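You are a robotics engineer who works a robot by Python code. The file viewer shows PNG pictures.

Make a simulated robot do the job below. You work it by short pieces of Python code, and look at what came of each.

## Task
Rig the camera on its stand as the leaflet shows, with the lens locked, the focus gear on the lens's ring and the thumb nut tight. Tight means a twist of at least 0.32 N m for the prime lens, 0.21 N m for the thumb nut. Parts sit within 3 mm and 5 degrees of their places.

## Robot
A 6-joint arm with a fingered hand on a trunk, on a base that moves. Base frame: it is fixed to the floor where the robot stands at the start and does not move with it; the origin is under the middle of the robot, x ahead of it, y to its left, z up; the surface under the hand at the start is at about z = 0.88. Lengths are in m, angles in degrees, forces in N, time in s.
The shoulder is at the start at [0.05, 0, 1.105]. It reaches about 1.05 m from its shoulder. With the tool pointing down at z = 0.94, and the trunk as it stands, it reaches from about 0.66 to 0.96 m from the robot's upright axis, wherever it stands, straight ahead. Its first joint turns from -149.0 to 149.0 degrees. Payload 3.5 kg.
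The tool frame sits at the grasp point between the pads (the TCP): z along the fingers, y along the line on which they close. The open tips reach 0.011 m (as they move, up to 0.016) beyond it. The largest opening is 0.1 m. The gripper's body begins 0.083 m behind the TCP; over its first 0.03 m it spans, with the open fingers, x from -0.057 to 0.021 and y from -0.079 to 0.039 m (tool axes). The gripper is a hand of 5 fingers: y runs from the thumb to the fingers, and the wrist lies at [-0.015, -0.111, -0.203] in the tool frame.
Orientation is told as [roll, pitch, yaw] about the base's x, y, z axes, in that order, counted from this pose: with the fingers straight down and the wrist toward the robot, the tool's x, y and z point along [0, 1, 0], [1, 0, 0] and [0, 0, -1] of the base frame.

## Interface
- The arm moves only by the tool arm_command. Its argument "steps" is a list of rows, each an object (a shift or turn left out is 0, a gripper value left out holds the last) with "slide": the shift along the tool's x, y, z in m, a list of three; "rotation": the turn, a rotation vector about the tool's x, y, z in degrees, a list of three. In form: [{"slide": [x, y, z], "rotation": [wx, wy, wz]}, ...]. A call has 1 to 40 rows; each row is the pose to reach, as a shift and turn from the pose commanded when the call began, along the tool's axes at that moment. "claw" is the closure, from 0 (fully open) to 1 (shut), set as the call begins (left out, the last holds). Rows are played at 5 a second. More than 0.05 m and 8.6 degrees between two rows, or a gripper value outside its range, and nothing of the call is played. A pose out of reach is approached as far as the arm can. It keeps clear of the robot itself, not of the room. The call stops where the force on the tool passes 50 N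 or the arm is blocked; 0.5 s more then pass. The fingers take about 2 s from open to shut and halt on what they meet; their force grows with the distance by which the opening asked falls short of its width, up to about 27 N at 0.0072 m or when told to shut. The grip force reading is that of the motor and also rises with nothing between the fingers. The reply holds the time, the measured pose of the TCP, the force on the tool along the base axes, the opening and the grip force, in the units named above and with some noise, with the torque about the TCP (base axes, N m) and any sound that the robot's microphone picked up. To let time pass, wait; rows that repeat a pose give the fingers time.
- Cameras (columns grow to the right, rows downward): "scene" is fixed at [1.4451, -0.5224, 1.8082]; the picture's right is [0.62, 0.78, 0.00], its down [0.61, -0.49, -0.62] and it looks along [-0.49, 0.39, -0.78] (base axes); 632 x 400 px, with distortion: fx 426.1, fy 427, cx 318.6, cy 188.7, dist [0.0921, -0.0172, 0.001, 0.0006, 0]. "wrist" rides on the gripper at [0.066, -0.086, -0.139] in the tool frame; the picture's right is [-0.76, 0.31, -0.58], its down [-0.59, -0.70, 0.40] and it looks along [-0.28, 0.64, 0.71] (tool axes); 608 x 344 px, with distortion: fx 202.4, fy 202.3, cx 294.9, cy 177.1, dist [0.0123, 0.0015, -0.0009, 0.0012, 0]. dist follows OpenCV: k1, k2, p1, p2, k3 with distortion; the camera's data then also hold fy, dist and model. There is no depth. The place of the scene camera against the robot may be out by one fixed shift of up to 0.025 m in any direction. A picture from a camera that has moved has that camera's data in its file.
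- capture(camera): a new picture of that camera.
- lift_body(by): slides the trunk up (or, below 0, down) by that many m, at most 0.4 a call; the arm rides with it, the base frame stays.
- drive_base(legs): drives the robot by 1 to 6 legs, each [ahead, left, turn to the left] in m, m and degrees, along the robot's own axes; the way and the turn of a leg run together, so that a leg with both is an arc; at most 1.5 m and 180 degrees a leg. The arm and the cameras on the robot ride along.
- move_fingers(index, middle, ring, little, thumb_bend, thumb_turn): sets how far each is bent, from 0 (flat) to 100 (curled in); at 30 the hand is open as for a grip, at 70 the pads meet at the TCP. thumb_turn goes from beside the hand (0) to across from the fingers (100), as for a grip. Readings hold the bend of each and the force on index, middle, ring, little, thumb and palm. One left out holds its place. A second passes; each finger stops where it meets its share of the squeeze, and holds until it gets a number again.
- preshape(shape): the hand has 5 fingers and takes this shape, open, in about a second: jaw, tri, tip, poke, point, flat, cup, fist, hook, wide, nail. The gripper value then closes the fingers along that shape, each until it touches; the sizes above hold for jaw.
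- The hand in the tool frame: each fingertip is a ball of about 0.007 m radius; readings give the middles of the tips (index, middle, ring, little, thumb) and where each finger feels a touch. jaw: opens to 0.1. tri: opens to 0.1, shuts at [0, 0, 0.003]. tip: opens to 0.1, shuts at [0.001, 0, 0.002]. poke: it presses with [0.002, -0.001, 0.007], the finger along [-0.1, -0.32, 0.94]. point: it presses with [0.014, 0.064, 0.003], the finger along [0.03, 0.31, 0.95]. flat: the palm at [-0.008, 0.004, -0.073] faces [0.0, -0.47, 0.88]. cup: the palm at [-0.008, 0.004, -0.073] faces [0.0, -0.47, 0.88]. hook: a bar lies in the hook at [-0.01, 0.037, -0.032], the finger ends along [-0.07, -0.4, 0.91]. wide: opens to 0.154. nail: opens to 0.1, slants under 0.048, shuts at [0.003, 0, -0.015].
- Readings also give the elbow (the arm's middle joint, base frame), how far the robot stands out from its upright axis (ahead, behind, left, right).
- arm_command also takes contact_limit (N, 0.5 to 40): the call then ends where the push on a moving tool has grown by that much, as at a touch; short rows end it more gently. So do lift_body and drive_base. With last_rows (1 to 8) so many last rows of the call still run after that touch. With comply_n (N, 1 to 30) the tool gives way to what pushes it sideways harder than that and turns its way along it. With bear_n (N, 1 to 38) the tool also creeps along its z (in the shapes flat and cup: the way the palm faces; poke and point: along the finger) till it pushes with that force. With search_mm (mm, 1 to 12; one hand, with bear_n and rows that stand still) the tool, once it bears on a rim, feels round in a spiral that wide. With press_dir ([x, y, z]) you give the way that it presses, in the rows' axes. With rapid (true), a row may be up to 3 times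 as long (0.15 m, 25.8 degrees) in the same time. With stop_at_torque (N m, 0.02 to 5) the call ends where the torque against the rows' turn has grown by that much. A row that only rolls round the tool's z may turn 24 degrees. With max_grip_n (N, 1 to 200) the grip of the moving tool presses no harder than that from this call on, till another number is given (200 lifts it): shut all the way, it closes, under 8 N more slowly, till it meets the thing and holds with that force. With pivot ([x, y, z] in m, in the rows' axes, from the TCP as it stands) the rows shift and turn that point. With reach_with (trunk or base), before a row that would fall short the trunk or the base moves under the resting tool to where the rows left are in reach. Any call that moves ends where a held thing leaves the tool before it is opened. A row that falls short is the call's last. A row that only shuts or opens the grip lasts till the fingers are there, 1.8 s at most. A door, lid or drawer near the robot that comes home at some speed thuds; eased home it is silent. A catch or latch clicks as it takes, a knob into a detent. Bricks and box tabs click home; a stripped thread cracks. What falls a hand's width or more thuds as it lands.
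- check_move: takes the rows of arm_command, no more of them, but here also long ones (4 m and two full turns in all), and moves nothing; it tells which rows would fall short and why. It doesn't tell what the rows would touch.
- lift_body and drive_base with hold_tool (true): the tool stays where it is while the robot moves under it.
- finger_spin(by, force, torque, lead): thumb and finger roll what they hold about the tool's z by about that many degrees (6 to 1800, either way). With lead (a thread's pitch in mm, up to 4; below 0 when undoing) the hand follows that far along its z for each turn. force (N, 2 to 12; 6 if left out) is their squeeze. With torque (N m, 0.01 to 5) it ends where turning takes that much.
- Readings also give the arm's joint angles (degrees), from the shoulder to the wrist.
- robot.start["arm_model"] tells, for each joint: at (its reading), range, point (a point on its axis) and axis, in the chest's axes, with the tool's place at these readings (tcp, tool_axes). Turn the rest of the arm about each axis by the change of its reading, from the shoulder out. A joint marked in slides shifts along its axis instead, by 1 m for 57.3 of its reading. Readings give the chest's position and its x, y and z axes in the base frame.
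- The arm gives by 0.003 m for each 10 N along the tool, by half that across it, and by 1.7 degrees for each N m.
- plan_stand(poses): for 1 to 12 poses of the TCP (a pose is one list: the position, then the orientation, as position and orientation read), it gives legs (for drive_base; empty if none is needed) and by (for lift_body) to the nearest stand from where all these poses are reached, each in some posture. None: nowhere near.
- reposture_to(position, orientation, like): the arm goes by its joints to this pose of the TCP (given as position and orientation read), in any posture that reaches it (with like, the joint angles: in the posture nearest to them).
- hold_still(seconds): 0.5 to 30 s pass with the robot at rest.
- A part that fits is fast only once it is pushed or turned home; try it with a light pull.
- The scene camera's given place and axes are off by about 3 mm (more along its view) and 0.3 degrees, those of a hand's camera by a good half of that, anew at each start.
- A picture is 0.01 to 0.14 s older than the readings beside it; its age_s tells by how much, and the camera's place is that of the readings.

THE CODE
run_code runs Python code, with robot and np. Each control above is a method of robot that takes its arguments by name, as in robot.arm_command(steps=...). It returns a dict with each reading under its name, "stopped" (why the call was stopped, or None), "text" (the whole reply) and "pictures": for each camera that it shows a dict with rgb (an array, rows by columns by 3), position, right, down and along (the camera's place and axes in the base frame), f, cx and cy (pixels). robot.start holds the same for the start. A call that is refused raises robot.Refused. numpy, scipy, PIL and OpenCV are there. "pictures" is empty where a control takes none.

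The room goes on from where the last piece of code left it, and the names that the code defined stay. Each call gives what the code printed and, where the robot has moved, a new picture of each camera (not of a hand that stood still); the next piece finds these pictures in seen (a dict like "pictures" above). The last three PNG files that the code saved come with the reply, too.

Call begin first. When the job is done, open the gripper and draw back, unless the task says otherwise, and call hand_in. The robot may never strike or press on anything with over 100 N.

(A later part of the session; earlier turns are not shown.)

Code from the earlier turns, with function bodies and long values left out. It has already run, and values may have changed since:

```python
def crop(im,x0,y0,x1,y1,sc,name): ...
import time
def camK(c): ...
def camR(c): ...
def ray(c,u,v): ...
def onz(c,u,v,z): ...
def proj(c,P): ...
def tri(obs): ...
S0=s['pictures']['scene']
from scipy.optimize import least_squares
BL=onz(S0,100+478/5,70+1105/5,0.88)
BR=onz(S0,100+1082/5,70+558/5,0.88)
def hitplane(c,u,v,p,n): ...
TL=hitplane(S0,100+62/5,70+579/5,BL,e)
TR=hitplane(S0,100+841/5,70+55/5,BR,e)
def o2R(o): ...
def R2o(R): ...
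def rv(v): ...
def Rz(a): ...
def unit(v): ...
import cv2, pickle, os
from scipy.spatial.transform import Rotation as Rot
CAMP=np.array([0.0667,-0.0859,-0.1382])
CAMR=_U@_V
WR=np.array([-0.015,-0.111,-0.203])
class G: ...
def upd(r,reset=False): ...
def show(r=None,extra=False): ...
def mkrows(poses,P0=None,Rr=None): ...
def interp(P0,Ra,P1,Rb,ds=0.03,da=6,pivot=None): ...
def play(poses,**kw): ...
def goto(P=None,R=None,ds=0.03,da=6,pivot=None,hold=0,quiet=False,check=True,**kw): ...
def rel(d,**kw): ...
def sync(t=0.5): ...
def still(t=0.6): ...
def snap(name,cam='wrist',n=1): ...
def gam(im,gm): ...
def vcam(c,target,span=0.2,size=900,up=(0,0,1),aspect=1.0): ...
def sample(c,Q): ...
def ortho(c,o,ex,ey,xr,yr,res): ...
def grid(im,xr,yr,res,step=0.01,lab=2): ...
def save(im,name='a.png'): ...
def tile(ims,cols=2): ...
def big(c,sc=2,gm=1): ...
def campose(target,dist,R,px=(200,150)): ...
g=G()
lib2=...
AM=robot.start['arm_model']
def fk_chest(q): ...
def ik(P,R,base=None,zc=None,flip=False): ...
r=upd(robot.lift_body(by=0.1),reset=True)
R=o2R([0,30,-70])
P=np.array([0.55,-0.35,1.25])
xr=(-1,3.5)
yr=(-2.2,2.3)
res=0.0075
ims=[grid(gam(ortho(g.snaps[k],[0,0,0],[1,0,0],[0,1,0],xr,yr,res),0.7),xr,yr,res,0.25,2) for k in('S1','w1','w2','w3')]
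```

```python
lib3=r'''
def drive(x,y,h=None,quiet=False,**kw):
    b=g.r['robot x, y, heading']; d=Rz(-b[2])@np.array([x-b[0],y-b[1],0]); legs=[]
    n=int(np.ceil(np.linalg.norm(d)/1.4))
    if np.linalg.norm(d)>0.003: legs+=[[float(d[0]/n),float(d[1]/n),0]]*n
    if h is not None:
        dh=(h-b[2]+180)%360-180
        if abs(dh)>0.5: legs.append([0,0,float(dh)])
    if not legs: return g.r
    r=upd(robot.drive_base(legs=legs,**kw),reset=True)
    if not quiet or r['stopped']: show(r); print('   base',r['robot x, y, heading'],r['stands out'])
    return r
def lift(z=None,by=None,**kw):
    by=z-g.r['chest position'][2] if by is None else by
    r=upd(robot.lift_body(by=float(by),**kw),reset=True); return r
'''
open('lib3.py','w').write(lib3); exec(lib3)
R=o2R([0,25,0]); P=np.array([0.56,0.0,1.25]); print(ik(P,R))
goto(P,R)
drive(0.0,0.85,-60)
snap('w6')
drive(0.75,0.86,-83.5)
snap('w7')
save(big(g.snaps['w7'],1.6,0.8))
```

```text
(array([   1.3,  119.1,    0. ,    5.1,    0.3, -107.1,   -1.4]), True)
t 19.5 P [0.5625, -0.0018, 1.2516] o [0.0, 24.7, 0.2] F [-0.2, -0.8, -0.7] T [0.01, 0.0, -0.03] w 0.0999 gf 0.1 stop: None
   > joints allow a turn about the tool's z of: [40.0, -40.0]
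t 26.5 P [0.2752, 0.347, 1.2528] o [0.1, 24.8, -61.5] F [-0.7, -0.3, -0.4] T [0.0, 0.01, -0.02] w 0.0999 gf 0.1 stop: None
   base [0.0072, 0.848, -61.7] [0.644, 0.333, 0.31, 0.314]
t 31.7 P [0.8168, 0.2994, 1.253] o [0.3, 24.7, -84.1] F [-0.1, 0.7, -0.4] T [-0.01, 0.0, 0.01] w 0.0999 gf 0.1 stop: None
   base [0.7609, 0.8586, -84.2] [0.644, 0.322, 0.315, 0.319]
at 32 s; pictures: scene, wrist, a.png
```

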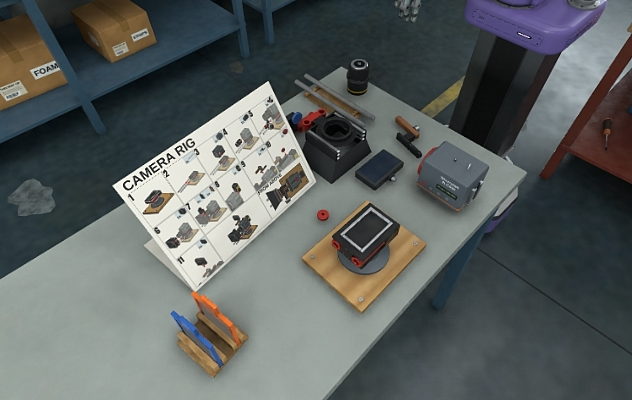

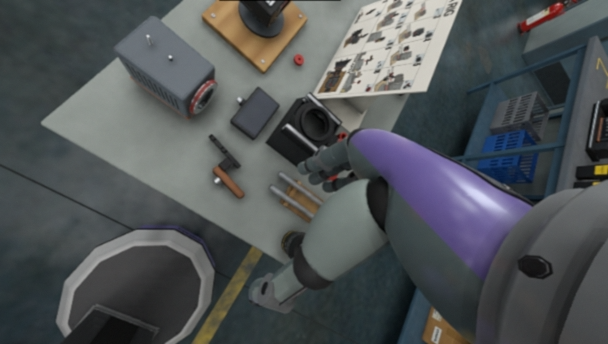

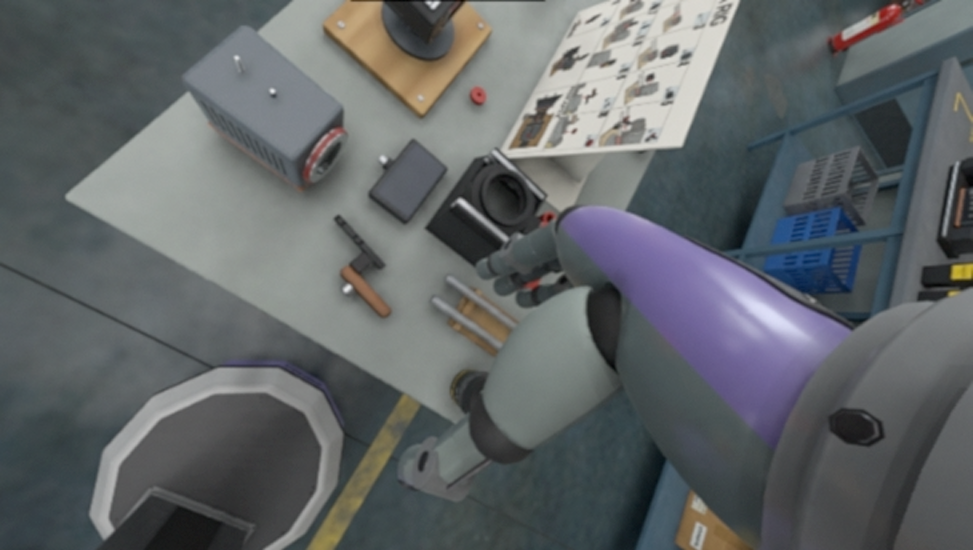

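```python
print(onz(g.snaps['w7'],41,121.7,0.88), onz(g.snaps['w1'],239,99.3,0.88))
print(tri([(g.snaps['w7'],41,121.7),(g.snaps['w1'],239,99.3),(g.snaps['w2'],48,67.5),(S0,526.5,173)]))
drive(1.45,0.92,-120)
snap('w8')
drive(1.75,0.6,-150)
snap('w9')
save(tile([big(g.snaps[k],1,0.8) for k in('w8','w9')],2))
```

```text
[1.1847 0.4122 0.88  ] [1.1825 0.4146 0.88  ]
(array([1.1863, 0.4161, 0.8791]), [array([-2.7,  0.9]), array([ 0. , -0.7]), array([-0.9, -1.8]), array([-3. ,  1.2])])
t 37.1 P [1.1778, 0.4308, 1.2536] o [0.2, 24.7, -118.8] F [0.2, 0.8, -1.0] T [-0.01, -0.01, 0.0] w 0.0999 gf 0.0 stop: None
   base [1.4507, 0.9222, -118.9] [0.644, 0.348, 0.31, 0.31]
t 41.3 P [1.2642, 0.3255, 1.2519] o [0.2, 24.8, -150.6] F [0.8, 0.6, 0.1] T [0.02, -0.01, 0.02] w 0.0999 gf 0.0 stop: None
   base [1.7547, 0.6, -151.0] [0.644, 0.338, 0.317, 0.32]
at 41 s; pictures: scene, wrist, a.png
```

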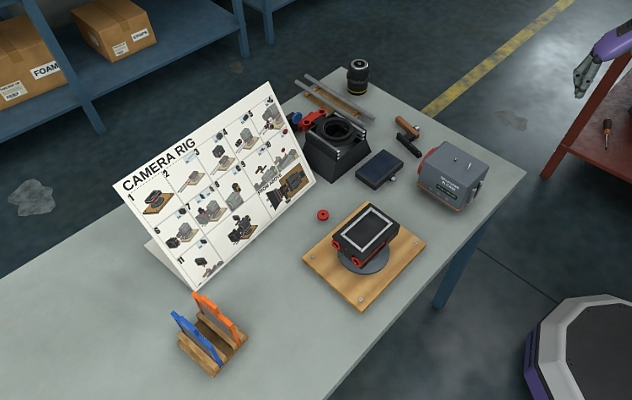

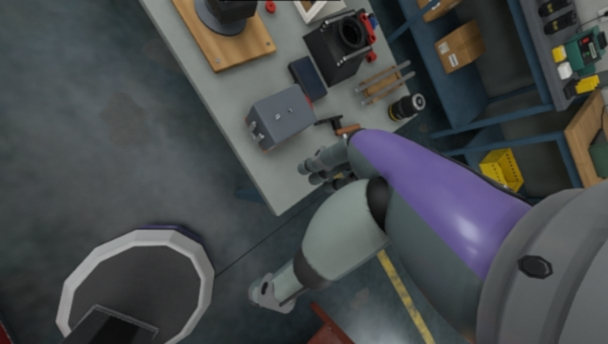

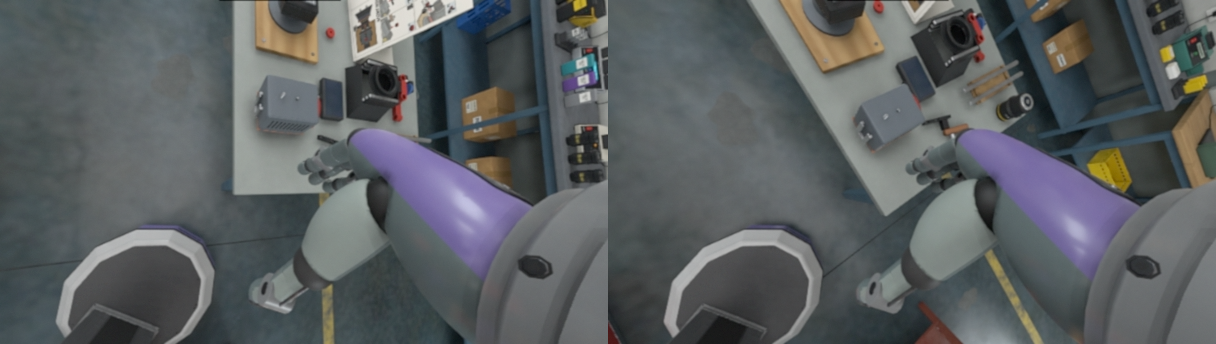

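```python
drive(1.75,-0.12,-173)
LN=unit(np.cross(BR-BL,(TL+TR-BL-BR)/2)); LX=unit(BR-BL); LY=np.cross(LN,LX); print(LN,LX,LY)
LC=(BL+BR+TL+TR)/4
R=o2R([0,-10,-173]); P=campose(LC,0.33,R,(200,130)); print(P,ik(P,R),(P-LC)@LN)
goto(P,R); c=snap('L1',n=3)
xr=(-0.02,0.45);yr=(-0.02,0.33);res=0.0005
save(ortho(c,BL,LX,LY,xr,yr,res))
```

```text
t 46.3 P [1.1902, -0.1844, 1.2516] o [0.2, 24.9, -173.4] F [-0.3, -0.4, 0.6] T [0.01, 0.02, 0.0] w 0.0999 gf 0.1 stop: None
   base [1.7512, -0.1227, -173.4] [0.644, 0.346, 0.312, 0.31]
[0.8349 0.1627 0.5258] [-0.1913  0.9815  0.    ] [-0.5161 -0.1006  0.8506]
[ 0.9198 -0.1375  1.1112] (array([  8.7,  97.9,   0. ,   9.6,   8.5, -51.5, -11.6]), True) 0.16889240827122565
t 49.5 P [0.9199, -0.1364, 1.1126] o [-0.1, -10.1, -173.0] F [0.0, 0.7, 0.6] T [-0.01, -0.01, -0.04] w 0.0999 gf 0.0 stop: None
   > joints allow a turn about the tool's z of: [130.0, -100.0]
at 50 s; pictures: scene, wrist, a.png
```

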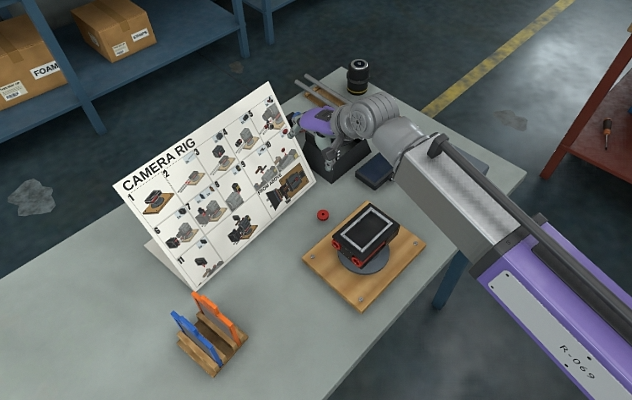

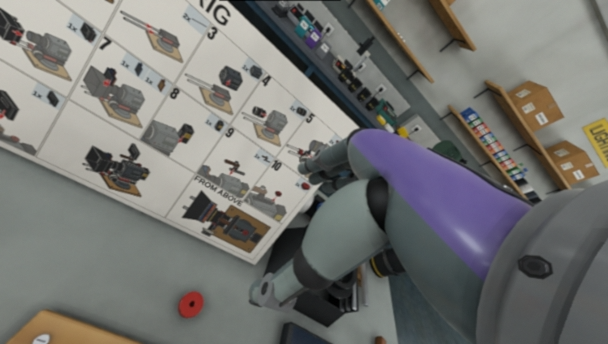

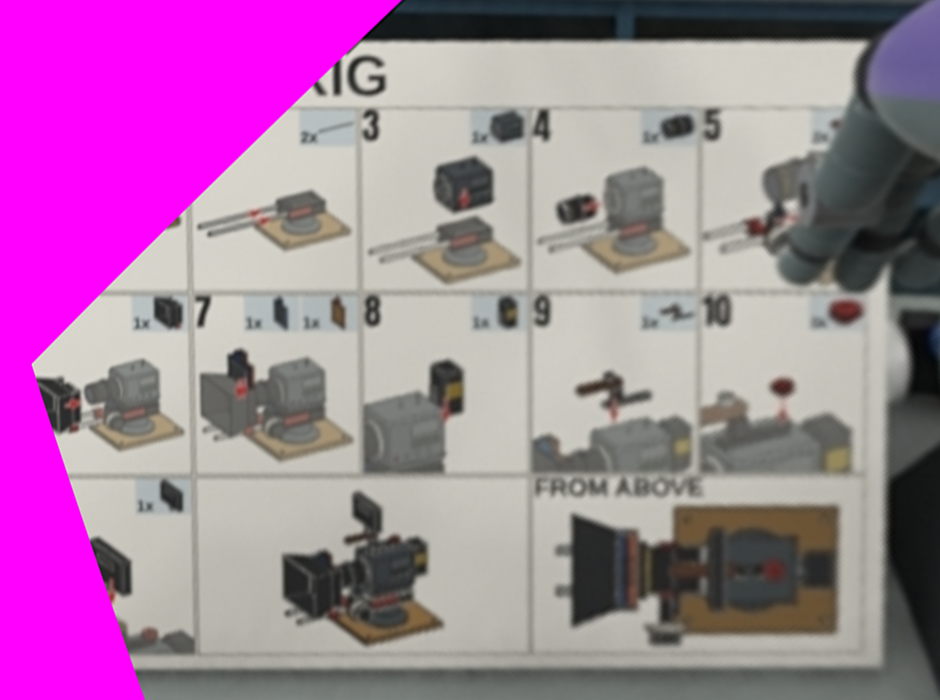

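```python
lib4=r'''
HAX=np.array([0,0.6025,0.7981])
def caps(a,b,r,n=None):
    a=np.array(a,float);b=np.array(b,float);n=n or int(np.linalg.norm(b-a)/(r*0.8))+2
    return [np.r_[a+(b-a)*t,r] for t in np.linspace(0,1,n)]
def handsph(tips=None):
    tips=np.array(g.r['fingertips'] if tips is None else tips); S=[]
    S+=caps(WR,WR+HAX*0.085,0.042)
    S+=[np.r_[WR,0.05],np.r_[CAMP,0.022]]
    for x in(-0.040,-0.018,0.004):
        S+=caps([x,-0.045,-0.115],[x,0.018,-0.085],0.02)
    for t,x in zip(tips[:4],(0.012,-0.008,-0.028,-0.047)):
        k=np.array([x,0.03,-0.078]); m=np.array([(x+t[0])/2,max(t[1]*0.55+0.028,0.03),(t[2]-0.078)/2])
        S+=caps(k,m,0.010)+caps(m,t,0.008)
    t=tips[4]; m=np.array([t[0],t[1]*0.35-0.038,-0.04])
    S+=caps([0,-0.04,-0.085],m,0.014)+caps(m,t,0.009)
    return np.array(S)
def robsph(P,R,HS,base=None,zc=None):
    base=g.r['robot x, y, heading'] if base is None else base; zc=g.r['chest position'][2] if zc is None else zc
    A=np.c_[P+HS[:,:3]@R.T,HS[:,3]]
    sh=np.array([base[0],base[1],zc])+Rz(base[2])@[0.049,0,0]; w=P+R@WR; a=unit(sh-w); D=np.linalg.norm(sh-w)
    B=caps(w,w+a*(D-0.38),0.052)+caps(w+a*(D-0.38),sh,0.08)
    return np.vstack([A,B])
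def box(c,h,R=np.eye(3)): return dict(c=np.array(c,float),h=np.array(h,float),R=R)
def bdist(b,S):
    q=np.abs((S[:,:3]-b['c'])@b['R'])-b['h']
    return np.linalg.norm(np.maximum(q,0),axis=1)+np.minimum(q.max(1),0)-S[:,3]
def clear(P,R,HS=None,skip=(),base=None,zc=None,all=False):
    S=robsph(np.array(P,float),R,handsph() if HS is None else HS,base,zc)
    d={k:float(bdist(b,S).min()) for k,b in g.obs.items() if k not in skip}
    if all: return {k:round(v,3) for k,v in sorted(d.items(),key=lambda x:x[1])[:4]}
    k=min(d,key=d.get); return d[k],k
def pathclear(P,R,HS=None,skip=(),pivot=None,P0=None,Ra=None):
    HS=handsph() if HS is None else HS
    return min(clear(p,r,HS,skip) for p,r in interp(g.cP if P0 is None else P0,g.cR if Ra is None else Ra,np.array(P,float),R,0.01,3,pivot))
def safe(P=None,R=None,m=0.015,skip=(),HS=None,**kw):
    P=g.cP if P is None else np.array(P,float); R=g.cR if R is None else R
    d=pathclear(P,R,HS,skip,kw.get('pivot'))
    if d[0]<m: raise RuntimeError('too close %s'%(d,))
    return goto(P,R,**kw)
# free part of the wrist picture
def freepx(u,v,m=0):
    return (u>5+m)&(v>5+m)&(v<339-m)&(((u<292-m)&(v<262-m))|(u<243-m)|((v<122-m)&(u<600-m)))
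def wcam(P,R):
    Rc=R@CAMR
    return dict(position=P+R@CAMP,right=Rc[:,0],down=Rc[:,1],along=Rc[:,2],f=202.4,fy=202.3,cx=294.9,cy=177.1,dist=np.array([0.0123,0.0015,-0.0009,0.0012,0]))
def ang(Ra,Rb): return np.degrees(Rot.from_matrix(Ra.T@Rb).magnitude())
'''
open('lib4.py','w').write(lib4); exec(lib4)
TA=6.5; RT=Rz(TA)
g.obs=dict(table=box([0.92,-0.4,0.83],[0.36,0.82,0.05],RT),
 leaf=box(LC-LN*0.003,[0.217,0.156,0.004],np.array([LX,LY,LN]).T),
 leafb=box([0.76,-0.29,0.95],[0.06,0.215,0.07],Rz(11)),
 stand=box([1.095,-0.10,0.93],[0.05,0.065,0.05],RT), board=box([1.095,-0.10,0.885],[0.098,0.122,0.008],RT),
 filt=box([1.055,-0.495,0.955],[0.06,0.055,0.075],RT), matte=box([0.80,0.04,0.945],[0.085,0.085,0.065],RT),
 cam=box([1.08,0.2,0.96],[0.08,0.065,0.08],RT), nut=box([0.95,-0.117,0.886],[0.014,0.014,0.007]),
 lens=box([0.615,0.295,0.95],[0.04,0.04,0.07]),mon=box([0.94,0.075,0.89],[0.045,0.055,0.012],RT),
 handle=box([0.89,0.26,0.89],[0.07,0.04,0.012],RT),rods=box([0.62,0.18,0.905],[0.15,0.04,0.025],RT),
 ff=box([0.645,0.0,0.92],[0.025,0.085,0.04],RT),bat=box([0.62,-0.33,0.92],[0.03,0.03,0.04],RT))
HS=handsph(); print(clear(g.P,g.R,all=True))
rng=np.random.default_rng(0)
def bestview(T,pts,Rref,maxang=70,m=0.035,N=2500,n=None,dmin=0.07,dmax=0.25,vdir=None,vtol=25,skip=(),HS=None):
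    """tool pose from which all pts show in the free part of the picture, as large as can be"""
    HS=handsph() if HS is None else HS; best=(0,None,None); T=np.array(T,float); pts=np.array(pts,float)
    for it in range(N):
        if best[1] is None or it<N//2:
            R=Rref@rv(unit(rng.normal(size=3))*maxang*rng.random()**0.5); px=(rng.uniform(60,260),rng.uniform(50,280)); d=rng.uniform(dmin,dmax)
            if vdir is not None:
                dd=R@CAMR@unit([(px[0]-294.9)/202.4,(px[1]-177.1)/202.3,1]); vd=rv(rng.normal(size=3)*vtol/2.5)@unit(vdir); ax=np.cross(dd,vd); R=rv(unit(ax)*np.degrees(np.arctan2(np.linalg.norm(ax),dd@vd)))@R
            P=campose(T,d,R,px)
        else:
            R=best[2]@rv(rng.normal(size=3)*4); P=best[1]+best[2]@CAMP-R@CAMP+rng.normal(size=3)*0.006
        if ang(R,Rref)>maxang: continue
        c=wcam(P,R); v=unit(T-c['position'])
        if v@c['along']<0.3: continue
        if vdir is not None and v@unit(vdir)<np.cos(np.radians(vtol)): continue
        uv=proj(c,pts)
        if not freepx(uv[:,0],uv[:,1],3).all(): continue
        nn=v if n is None else n; e1=unit(np.cross(nn,[0.3,0.2,1]));e2=np.cross(nn,e1)
        J=proj(c,[T,T+e1*0.001,T+e2*0.001]); sv=np.linalg.svd(J[1:]-J[0])[1]; sc=sv[1]**0.7*sv[0]**0.3
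        if sc<=best[0]: continue
        q,ok=ik(P,R)
        if not ok or abs(q[5])<12 or abs(q[5])>110 or q[3]<0.5 or q[3]>18.5: continue
        if clear(P,R,HS,skip)[0]<m: continue
        best=(sc,P,R)
    return best
def LP(x,y): return BL+LX*x+LY*y
t=time.time()
panels={'12':(0.095,0.23,0.08),'34':(0.245,0.23,0.08),'5':(0.37,0.23,0.045),'67':(0.095,0.14,0.08),'89':(0.245,0.14,0.08),'10':(0.37,0.135,0.045),'11':(0.05,0.05,0.045),'all':(0.16,0.045,0.05),'top':(0.33,0.045,0.08)}
views={}
for k,(x,y,hw) in panels.items():
    pts=[LP(x+a*hw,y+b*0.042) for a in(-1,0,1) for b in(-1,1)]
    b=bestview(LP(x,y),pts,o2R([0,-10,-173]),n=LN); views[k]=b
    print(k,round(b[0],2),b[1],R2o(b[2]).round(),ik(b[1],b[2])[0],clear(b[1],b[2]))
print(time.time()-t)
```

```text
{'leafb': 0.114, 'leaf': 0.117, 'matte': 0.129, 'stand': 0.131}
12 1.69 [ 0.7621 -0.3898  1.1825] [ -64.  -18. -124.] [-12.   93.2   0.   16.  -37.3 -14.3 -21.8] (0.0449618917540762, 'leaf')
34 1.61 [ 0.7169 -0.227   1.1891] [ -51.  -17. -121.] [  3.2  96.4   0.   17.8  31.  -28.6 -83.7] (0.036671722750208254, 'leaf')
5 1.79 [ 0.7995 -0.0458  1.0708] [  2. -30. 127.] [  2.1  88.9   0.   16.5 -64.  -58.1  78.2] (0.04185949373687961, 'leafb')
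67 1.16 [ 0.8737 -0.3016  1.0474] [ 15. -25. 158.] [ -9.1  87.6   0.   10.4 -42.1 -33.8  63.7] (0.03616400820437524, 'leaf')
89 1.36 [ 0.8151 -0.2531  1.1441] [ -66.  -15. -129.] [ -4.7  90.6   0.   11.4 -37.3 -13.  -25.6] (0.041080745707448095, 'leaf')
10 1.5 [ 0.8892 -0.0551  1.0341] [-17. -23. 125.] [ -0.9  87.7   0.   15.6 -61.9 -77.8  68.6] (0.03559068247776858, 'matte')
11 1.44 [ 0.9248 -0.3064  0.9544] [ 32. -29. 144.] [-11.4  75.1   0.    7.7 -80.1 -26.7 117.2] (0.03582791443249048, 'table')
all 1.36 [ 0.8888 -0.2576  0.9976] [   0.  -55. -179.] [  -4.1   73.2    0.     8.1 -151.1  -21.1  152.5] (0.03600957841981229, 'stand')
top 1.3 [ 0.8409 -0.1601  1.0741] [ -64.   -8. -132.] [  1.8  86.3   0.    9.9 -21.5 -12.6 -44.9] (0.03587770932893059, 'leaf')
14.137467384338379
at 50 s; pictures: none, as the robot has not moved
```

```python
def via(P,R,off,m=0.025,**kw):
    if pathclear(P,R,skip=kw.get('skip',()))[0]>m:
        return safe(P,R,m=m,quiet=True,**kw)
    safe(g.cP+off,m=m,quiet=True,**kw); safe(P+off,R,m=m,quiet=True,**kw); return safe(P,R,m=m,quiet=True,**kw)
for k in ['top','89','34','12']:
    via(views[k][1],views[k][2],LN*0.05+[0,0,0.03]); still(0.5); snap('L'+k,n=3); print(k,g.r['joint angles'],g.r['contact_force'])
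def lpan(k,res=0.00022,hw=None):
    x,y,h=panels[k]; h=hw or h
    im=ortho(g.snaps['L'+k],BL,LX,LY,(x-h-0.012,x+h+0.012),(y-0.055,y+0.055),res).astype(np.float32)
    im=im+1.0*(im-cv2.GaussianBlur(im,(0,0),3)); return gam(np.clip(im,0,255).astype(np.uint8),0.75)
save(tile([lpan(k) for k in('12','34')],1),'a.png');save(tile([lpan(k) for k in('89','top')],1),'b.png')
```

```text
top [1.6, 86.4, 0.0, 9.7, -21.2, -12.6, -45.1] [-0.9, 0.5, -0.3]
89 [-5.0, 90.8, 0.0, 11.1, -37.1, -12.9, -25.7] [-0.1, -0.6, -0.9]
34 [3.1, 96.7, 0.0, 17.6, 31.7, -28.6, -84.2] [0.3, -0.4, -0.2]
12 [-12.1, 93.4, 0.0, 15.8, -36.6, -14.3, -22.3] [0.0, -0.3, -0.9]
at 59 s; pictures: scene, wrist, a.png, b.png
```

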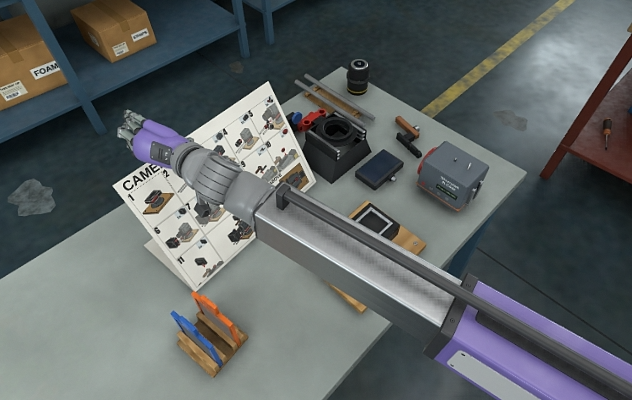

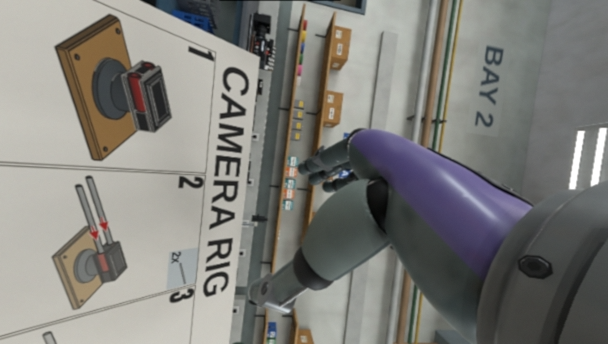

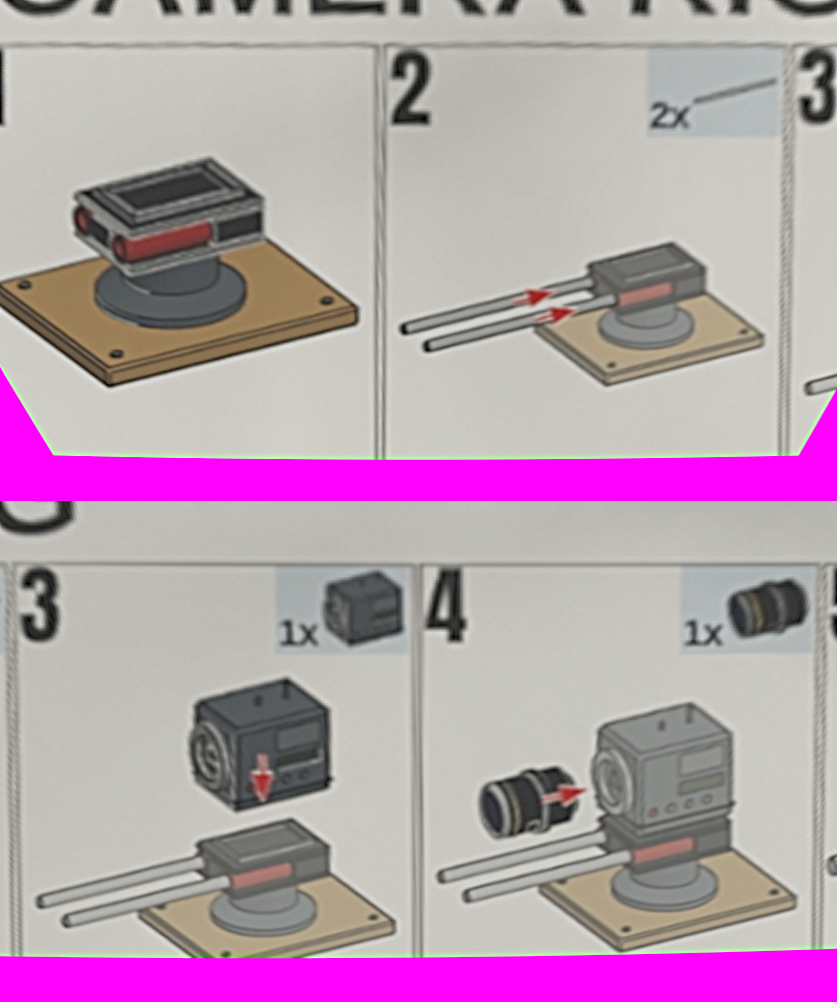

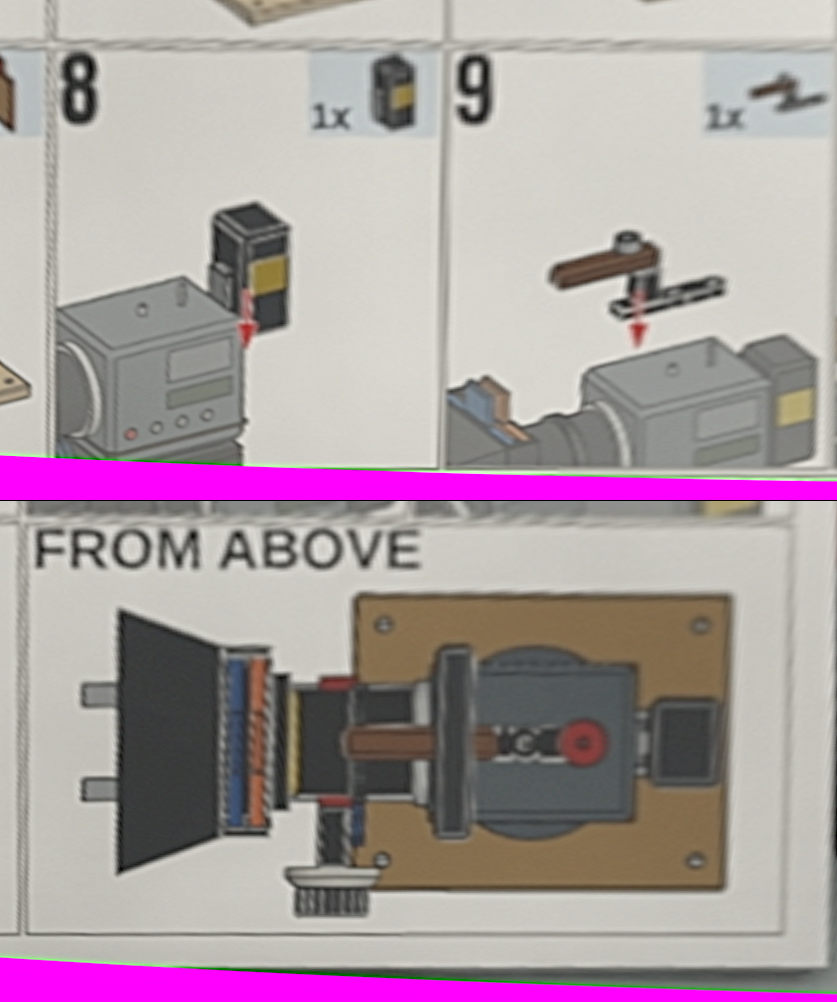

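```python
safe(g.cP+LN*0.06+[0,0,0.02],quiet=True)
safe([0.92,-0.25,1.12],o2R([0,-10,-173]),quiet=True)
for k in ['5','10','67','all','11']:
    try:
        via(views[k][1],views[k][2],LN*0.04+[0,0,0.05]); still(0.5); snap('L'+k,n=3); print(k,g.r['joint angles'],g.r['contact_force'])
    except RuntimeError as e: print(k,e); break
save(tile([lpan(k,0.00018) for k in('5','10') if 'L'+k in g.snaps],2),'a.png')
if 'L67' in g.snaps: save(lpan('67',0.00018),'b.png')
if 'L11' in g.snaps: save(tile([lpan(k,0.00018) for k in('11','all')],2),'c.png')
```

```text
5 [1.9, 89.1, 0.0, 16.4, -64.2, -58.2, 78.3] [0.5, 0.3, 1.0]
10 [-0.8, 88.0, 0.0, 15.4, -61.7, -77.7, 68.4] [0.1, -0.2, -1.0]
67 [-9.2, 87.9, 0.0, 10.2, -41.6, -33.7, 63.2] [0.4, -0.1, 0.4]
all [-4.3, 73.3, 0.0, 7.9, -150.5, -21.1, 152.2] [0.3, 0.2, -0.1]
11 [-11.6, 75.1, 0.0, 7.6, -80.2, -26.7, 117.5] [0.2, -0.2, -0.3]
at 76 s; pictures: scene, wrist, a.png, b.png, c.png
```

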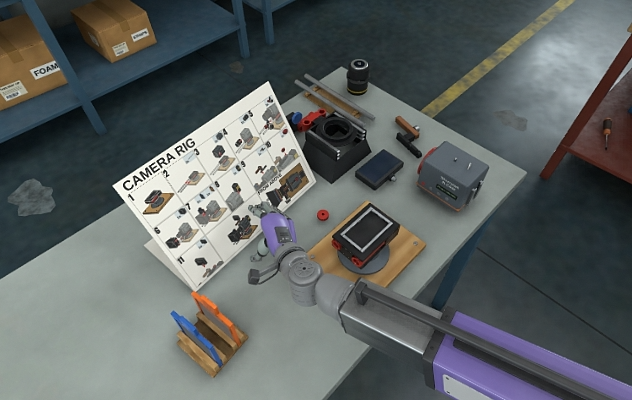

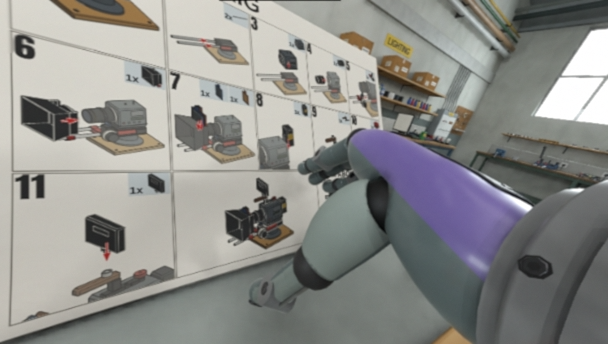

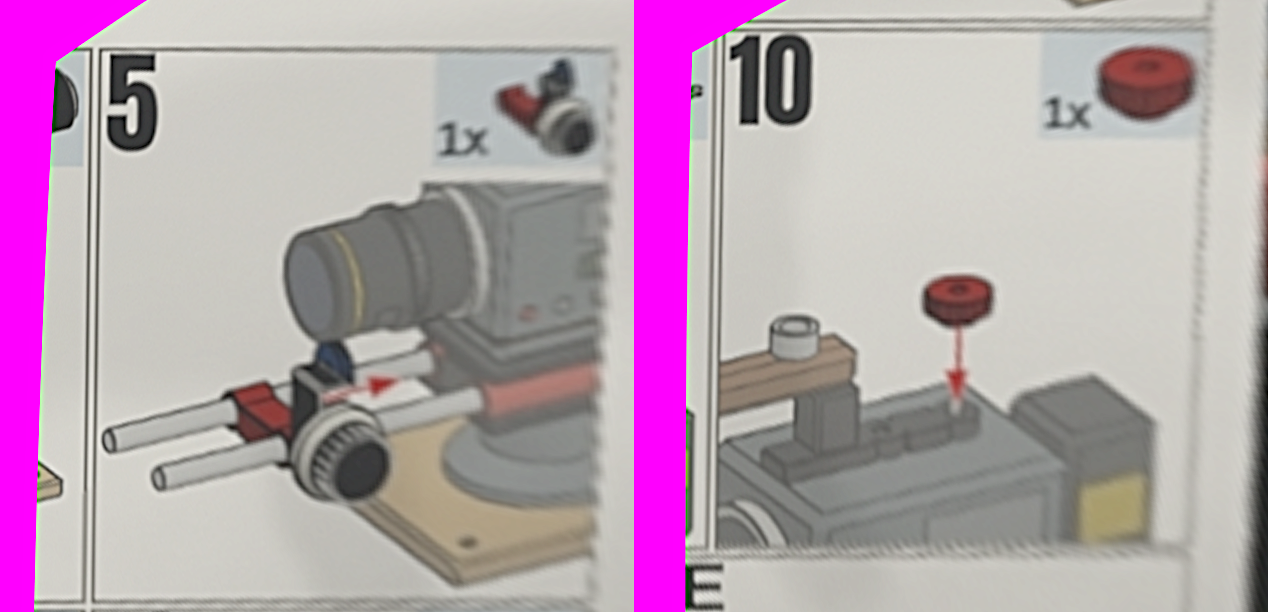

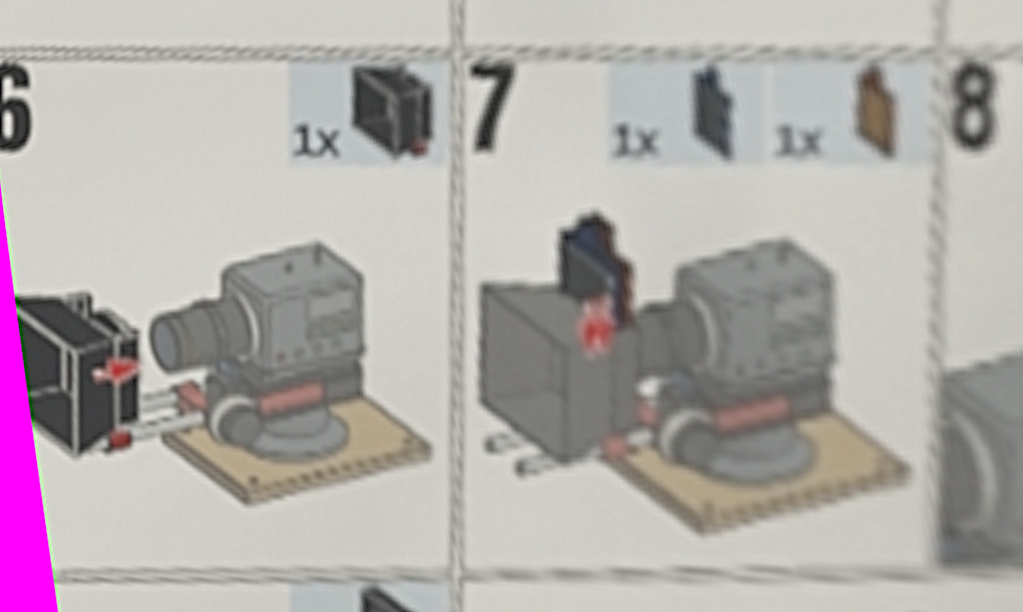

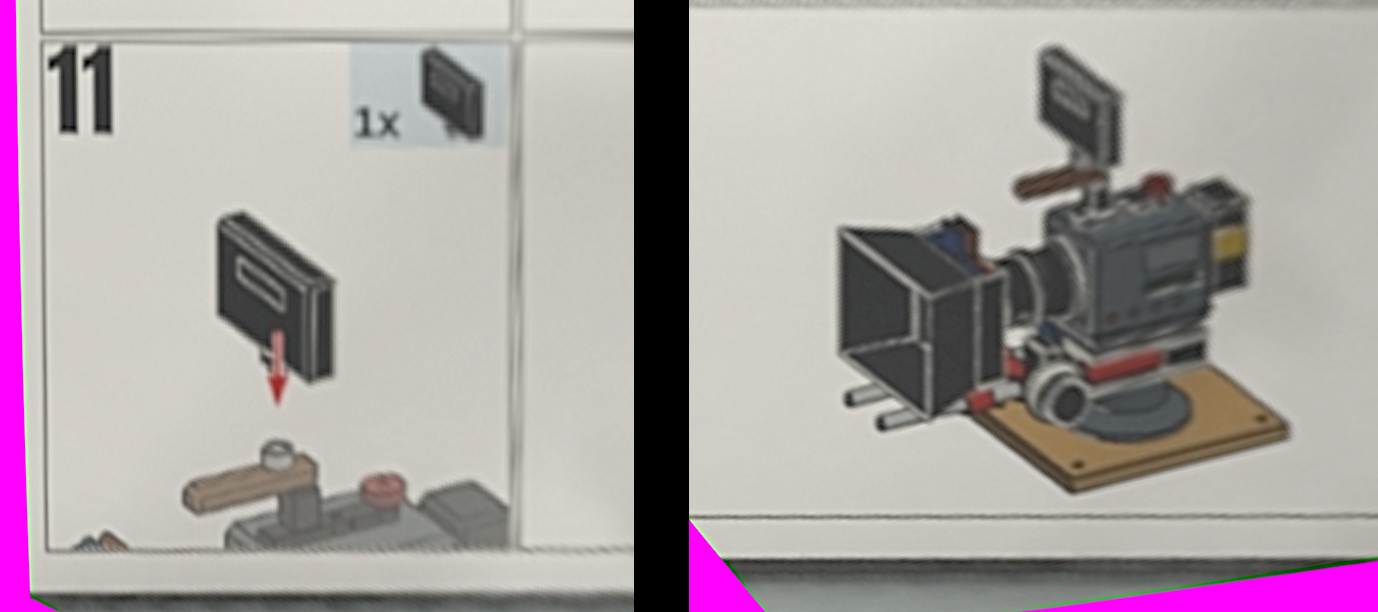

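```python
safe(g.cP+[0.0,0,0.10],quiet=True)
safe([0.95,-0.22,1.12],o2R([0,-10,-173]),quiet=True)
ps=[robot.capture(camera='wrist')['pictures']['wrist'] for i in range(6)]
print(np.array([np.r_[p['position'],p['along']] for p in ps]))
k=0
for o,d,px in [([0,-10,-173],0.27,(170,170)),([35,-10,-173],0.27,(150,170)),([-35,-10,-173],0.27,(170,130)),([0,15,150],0.27,(200,150)),([0,10,-135],0.28,(180,150)),([-20,-35,-173],0.25,(150,170))]:
    R=o2R(o);P=campose(LC,d,R,px)
    try:
        via(P,R,LN*0.03+[0,0,0.03]); still(0.5); snap('Lc%d'%k,n=3); k+=1
    except RuntimeError as e: print(o,e)
print(k)
```

```text
[[ 1.067  -0.2733  1.2433 -0.787   0.1897 -0.5871]
 [ 1.067  -0.2733  1.2433 -0.787   0.1897 -0.5871]
 [ 1.067  -0.2733  1.2433 -0.787   0.1897 -0.5871]
 [ 1.067  -0.2733  1.2433 -0.787   0.1897 -0.5871]
 [ 1.067  -0.2733  1.2433 -0.787   0.1897 -0.5871]
 [ 1.067  -0.2733  1.2433 -0.787   0.1897 -0.5871]]
[35, -10, -173] too close (0.013128774417528858, 'leaf')
[0, 10, -135] too close (0.003412649406291598, 'leaf')
4
at 91 s; pictures: scene, wrist
```

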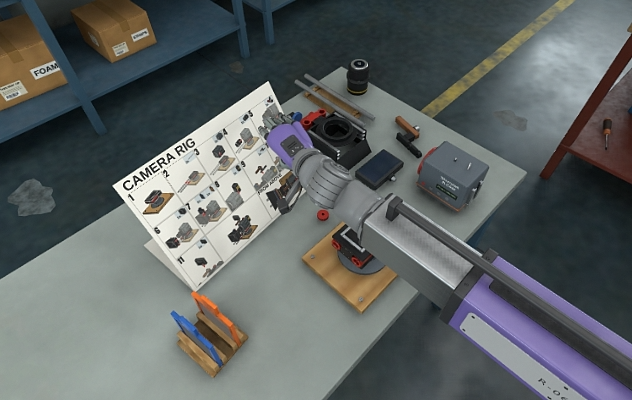

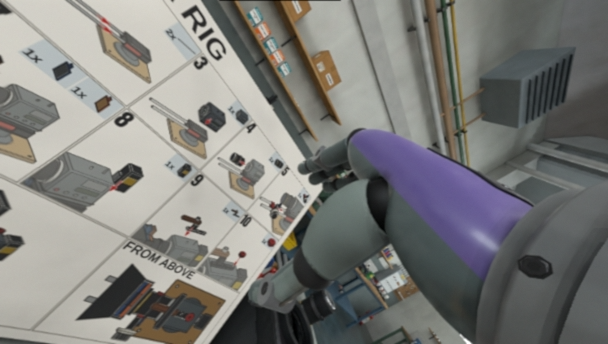

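```python
A=[]
for i in range(8):
    r=still(0.5); p=r['pictures'].get('wrist') or robot.capture(camera='wrist')['pictures']['wrist']
    A.append(np.r_[r['position'],r['orientation'],p['position'],p['along']])
A=np.array(A); print(A); print(A.std(0)*1000)
names=[k for k in g.snaps if k.startswith('L')]
xr=(0,0.425);yr=(0,0.305);res=0.0005
def omask(c,o,ex,ey,xr,yr,res):
    u,v=np.meshgrid(np.arange(608),np.arange(344)); m=(freepx(u,v,2)*255).astype(np.uint8)
    cc=dict(c);cc['rgb']=np.dstack([m,m,m]); return ortho(cc,o,ex,ey,xr,yr,res)[...,1]>250
O={k:cv2.GaussianBlur(cv2.cvtColor(ortho(g.snaps[k],BL,LX,LY,xr,yr,res),cv2.COLOR_RGB2GRAY).astype(np.float32),(0,0),1.5) for k in names}
M={k:omask(g.snaps[k],BL,LX,LY,xr,yr,res) for k in names}
def pxs(c,P):
    J=proj(c,[P,P+LX*0.001,P+LY*0.001]); return np.linalg.svd(J[1:]-J[0])[1][1]
tracks=[];h=22;sr=14
for v in range(40,570,28):
  for u in range(40,812,28):
    P=LP(u*res,yr[1]-v*res)
    vis=[k for k in names if M[k][v-h-sr:v+h+sr+1,u-h-sr:u+h+sr+1].all() and pxs(g.snaps[k],P)>0.55]
    if len(vis)<3: continue
    ref=sorted(vis,key=lambda k:pxs(g.snaps[k],P))[len(vis)//2]
    T=O[ref][v-h:v+h+1,u-h:u+h+1]; gy,gx=np.gradient(T); ev=np.linalg.eigvalsh([[np.mean(gx*gx),np.mean(gx*gy)],[np.mean(gx*gy),np.mean(gy*gy)]])
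    if ev[0]<6: continue
    ob=[]
    for k in vis:
        C=cv2.matchTemplate(O[k][v-h-sr:v+h+sr+1,u-h-sr:u+h+sr+1],T,cv2.TM_CCOEFF_NORMED); j,i=np.unravel_index(C.argmax(),C.shape)
        if C[j,i]<0.9 or min(i,j)==0 or max(i,j)==2*sr: continue
        di=0.5*(C[j,i-1]-C[j,i+1])/(C[j,i-1]-2*C[j,i]+C[j,i+1]); dj=0.5*(C[j-1,i]-C[j+1,i])/(C[j-1,i]-2*C[j,i]+C[j+1,i])
        ob.append((k,*proj(g.snaps[k],LP((u+i+di-sr)*res,yr[1]-(v+j+dj-sr)*res))[0]))
    if len(ob)>=3: tracks.append(ob)
print(len(tracks),sum(map(len,tracks)),{k:sum(any(o[0]==k for o in t) for t in tracks) for k in names})
```

```text
[[   0.8729   -0.1864    1.1108  -20.      -35.     -173.        1.019    -0.2795    1.1501   -0.909     0.4042   -0.1014]
 [   0.8729   -0.1864    1.1107  -20.      -35.     -173.        1.019    -0.2795    1.1501   -0.909     0.4042   -0.1015]
 [   0.8729   -0.1864    1.1108  -20.      -35.     -173.        1.019    -0.2795    1.1501   -0.909     0.4042   -0.1015]
 [   0.873    -0.1864    1.1107  -20.      -35.     -173.        1.019    -0.2795    1.1501   -0.909     0.4042   -0.1015]
 [   0.8729   -0.1864    1.1108  -20.      -35.     -173.        1.019    -0.2795    1.1501   -0.909     0.4042   -0.1015]
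 [   0.8729   -0.1864    1.1108  -20.      -35.     -173.        1.019    -0.2795    1.1501   -0.909     0.4042   -0.1014]
 [   0.873    -0.1864    1.1107  -20.      -35.     -173.        1.019    -0.2795    1.1501   -0.909     0.4042   -0.1015]
 [   0.8729   -0.1864    1.1108  -20.      -35.     -173.        1.019    -0.2795    1.1501   -0.909     0.4042   -0.1015]]
[0.0433 0.     0.0484 0.     0.     0.     0.     0.     0.     0.     0.     0.0433]
133 615 {'L1': 100, 'Ltop': 49, 'L89': 72, 'L34': 8, 'L12': 0, 'L5': 0, 'L10': 2, 'L67': 4, 'Lall': 2, 'L11': 3, 'Lc0': 123, 'Lc1': 94, 'Lc2': 44, 'Lc3': 114}
at 95 s; pictures: scene, wrist
```

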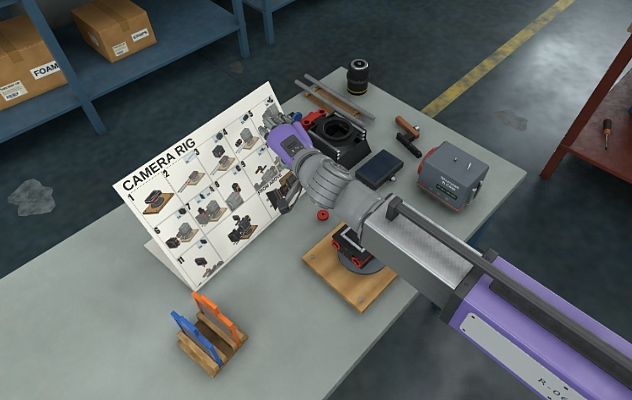

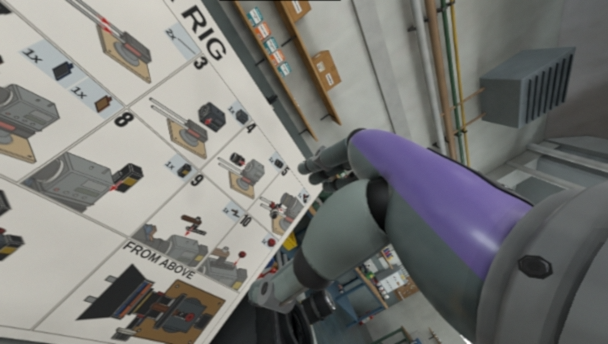

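```python
def corr(c,x):
    c=dict(c); Rc=camR(c); c['position']=c['position']+Rc@x[:3]; Rn=Rc@rv(x[3:6]); c['right'],c['down'],c['along']=Rn.T
    if len(x)>6: c['f']=c['f']*(1+x[6]);c['fy']=c['fy']*(1+x[6]);c['cx']+=x[7];c['cy']+=x[8]
    return c
def ba(tracks,x0,intr=False):
    byc={k:[(i,o[1],o[2]) for i,t in enumerate(tracks) for o in t if o[0]==k] for k in names}; byc={k:np.array(v) for k,v in byc.items() if v}
    def res(x,ret=False):
        cx=x[:6] if not intr else np.r_[x[:6],x[9:12]]
        n=unit(LN+LX*x[6]+LY*x[7]); p0=LC+LN*x[8]; cs={k:corr(g.snaps[k],cx) for k in byc}
        acc=np.zeros((len(tracks),3));w=np.zeros(len(tracks))
        for k,a in byc.items():
            c=cs[k]; p=cv2.undistortPoints(a[:,None,1:].copy(),camK(c),c['dist'])[:,0]; d=np.c_[p,np.ones(len(p))]@camR(c).T
            t=((p0-c['position'])@n)/(d@n); X=c['position']+d*t[:,None]; ww=1/t**2; i=a[:,0].astype(int); np.add.at(acc,i,X*ww[:,None]);np.add.at(w,i,ww)
        X=acc/w[:,None]; out={k:proj(cs[k],X[a[:,0].astype(int)])-a[:,1:] for k,a in byc.items()}
        if ret: return out,n,p0
        return np.concatenate([o.ravel() for o in out.values()])
    sol=least_squares(res,x0,loss='soft_l1',f_scale=0.3,x_scale=[.001]*3+[.2]*3+[.01,.01,.001]+([.005,1,1] if intr else []))
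    return sol.x,res(sol.x,True)
def gettracks(x,n,p0):
    ex=unit(LX-n*(LX@n));ey=np.cross(n,ex);o=BL-n*((BL-p0)@n); cs={k:corr(g.snaps[k],x[:6]) for k in names}
    O={k:cv2.GaussianBlur(cv2.cvtColor(ortho(cs[k],o,ex,ey,xr,yr,res),cv2.COLOR_RGB2GRAY).astype(np.float32),(0,0),2) for k in names}
    M={k:omask(cs[k],o,ex,ey,xr,yr,res) for k in names}; tracks=[];h=22;sr=8
    for v in range(40,570,24):
      for u in range(40,812,24):
        P=o+ex*u*res+ey*(yr[1]-v*res)
        vis=[k for k in names if M[k][v-h-sr:v+h+sr+1,u-h-sr:u+h+sr+1].all() and pxs(cs[k],P)>0.55]
        if len(vis)<3: continue
        ref=sorted(vis,key=lambda k:pxs(cs[k],P))[len(vis)//2]
        T=O[ref][v-h:v+h+1,u-h:u+h+1]; gy,gx=np.gradient(T); ev=np.linalg.eigvalsh([[np.mean(gx*gx),np.mean(gx*gy)],[np.mean(gx*gy),np.mean(gy*gy)]])
        if ev[0]<4: continue
        ob=[]
        for k in vis:
            C=cv2.matchTemplate(O[k][v-h-sr:v+h+sr+1,u-h-sr:u+h+sr+1],T,cv2.TM_CCOEFF_NORMED); j,i=np.unravel_index(C.argmax(),C.shape)
            if C[j,i]<0.9 or min(i,j)==0 or max(i,j)==2*sr: continue
            di=0.5*(C[j,i-1]-C[j,i+1])/(C[j,i-1]-2*C[j,i]+C[j,i+1]); dj=0.5*(C[j-1,i]-C[j+1,i])/(C[j-1,i]-2*C[j,i]+C[j+1,i])
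            ob.append((k,*proj(cs[k],o+ex*(u+i+di-sr)*res+ey*(yr[1]-(v+j+dj-sr)*res))[0]))
        if len(ob)>=3: tracks.append(ob)
    return tracks
x=np.zeros(9)
for it in range(3):
    x,(out,n,p0)=ba(tracks,x); print(x,np.sqrt(np.mean(np.concatenate(list(out.values()))**2)))
    if it<2: tracks=gettracks(x,n,p0)
for k,o in out.items(): print(k,len(o),o.mean(0).round(2),o.std(0).round(2))
x2,(out2,_,_)=ba(tracks,np.r_[x,0,0,0],True); print(x2,np.sqrt(np.mean(np.concatenate(list(out2.values()))**2)))
```

```text
[-0.0022  0.0015  0.0045  0.1882  0.045   0.3384  0.0039 -0.0374  0.0099] 0.587557799394574
[-0.0023  0.0019  0.0037  0.1316  0.1154  0.3274  0.0059 -0.0371  0.0106] 0.6264050594861851
[-0.0024  0.0019  0.0037  0.1365  0.1155  0.3316  0.0058 -0.0371  0.0106] 0.6251293573753386
L1 279 [ 0.28 -0.  ] [0.25 0.29]
Ltop 153 [-0.22  0.16] [0.24 0.36]
L89 163 [ 0.16 -0.84] [0.24 0.27]
L34 51 [-0.79 -0.  ] [0.25 0.5 ]
L12 46 [0.78 0.24] [0.32 0.52]
L5 17 [-0.22 -0.17] [0.68 0.22]
L10 16 [1.33 0.56] [0.56 0.41]
L67 152 [-0.43  0.25] [0.34 0.19]
Lall 159 [1.35 0.78] [0.26 0.27]
L11 141 [-0.59 -0.3 ] [0.27 0.16]
Lc0 244 [-0.86 -0.33] [0.55 0.26]
Lc1 162 [-0.46 -0.24] [0.28 0.18]
Lc2 138 [ 0.16 -0.15] [0.44 0.24]
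Lc3 198 [0.67 0.47] [0.29 0.27]
[-0.0016  0.0023  0.0023  0.015   0.0543  0.3119  0.0051 -0.0382  0.0105  0.009   0.5388  1.0109] 0.6120386926144639
at 95 s; pictures: none, as the robot has not moved
```

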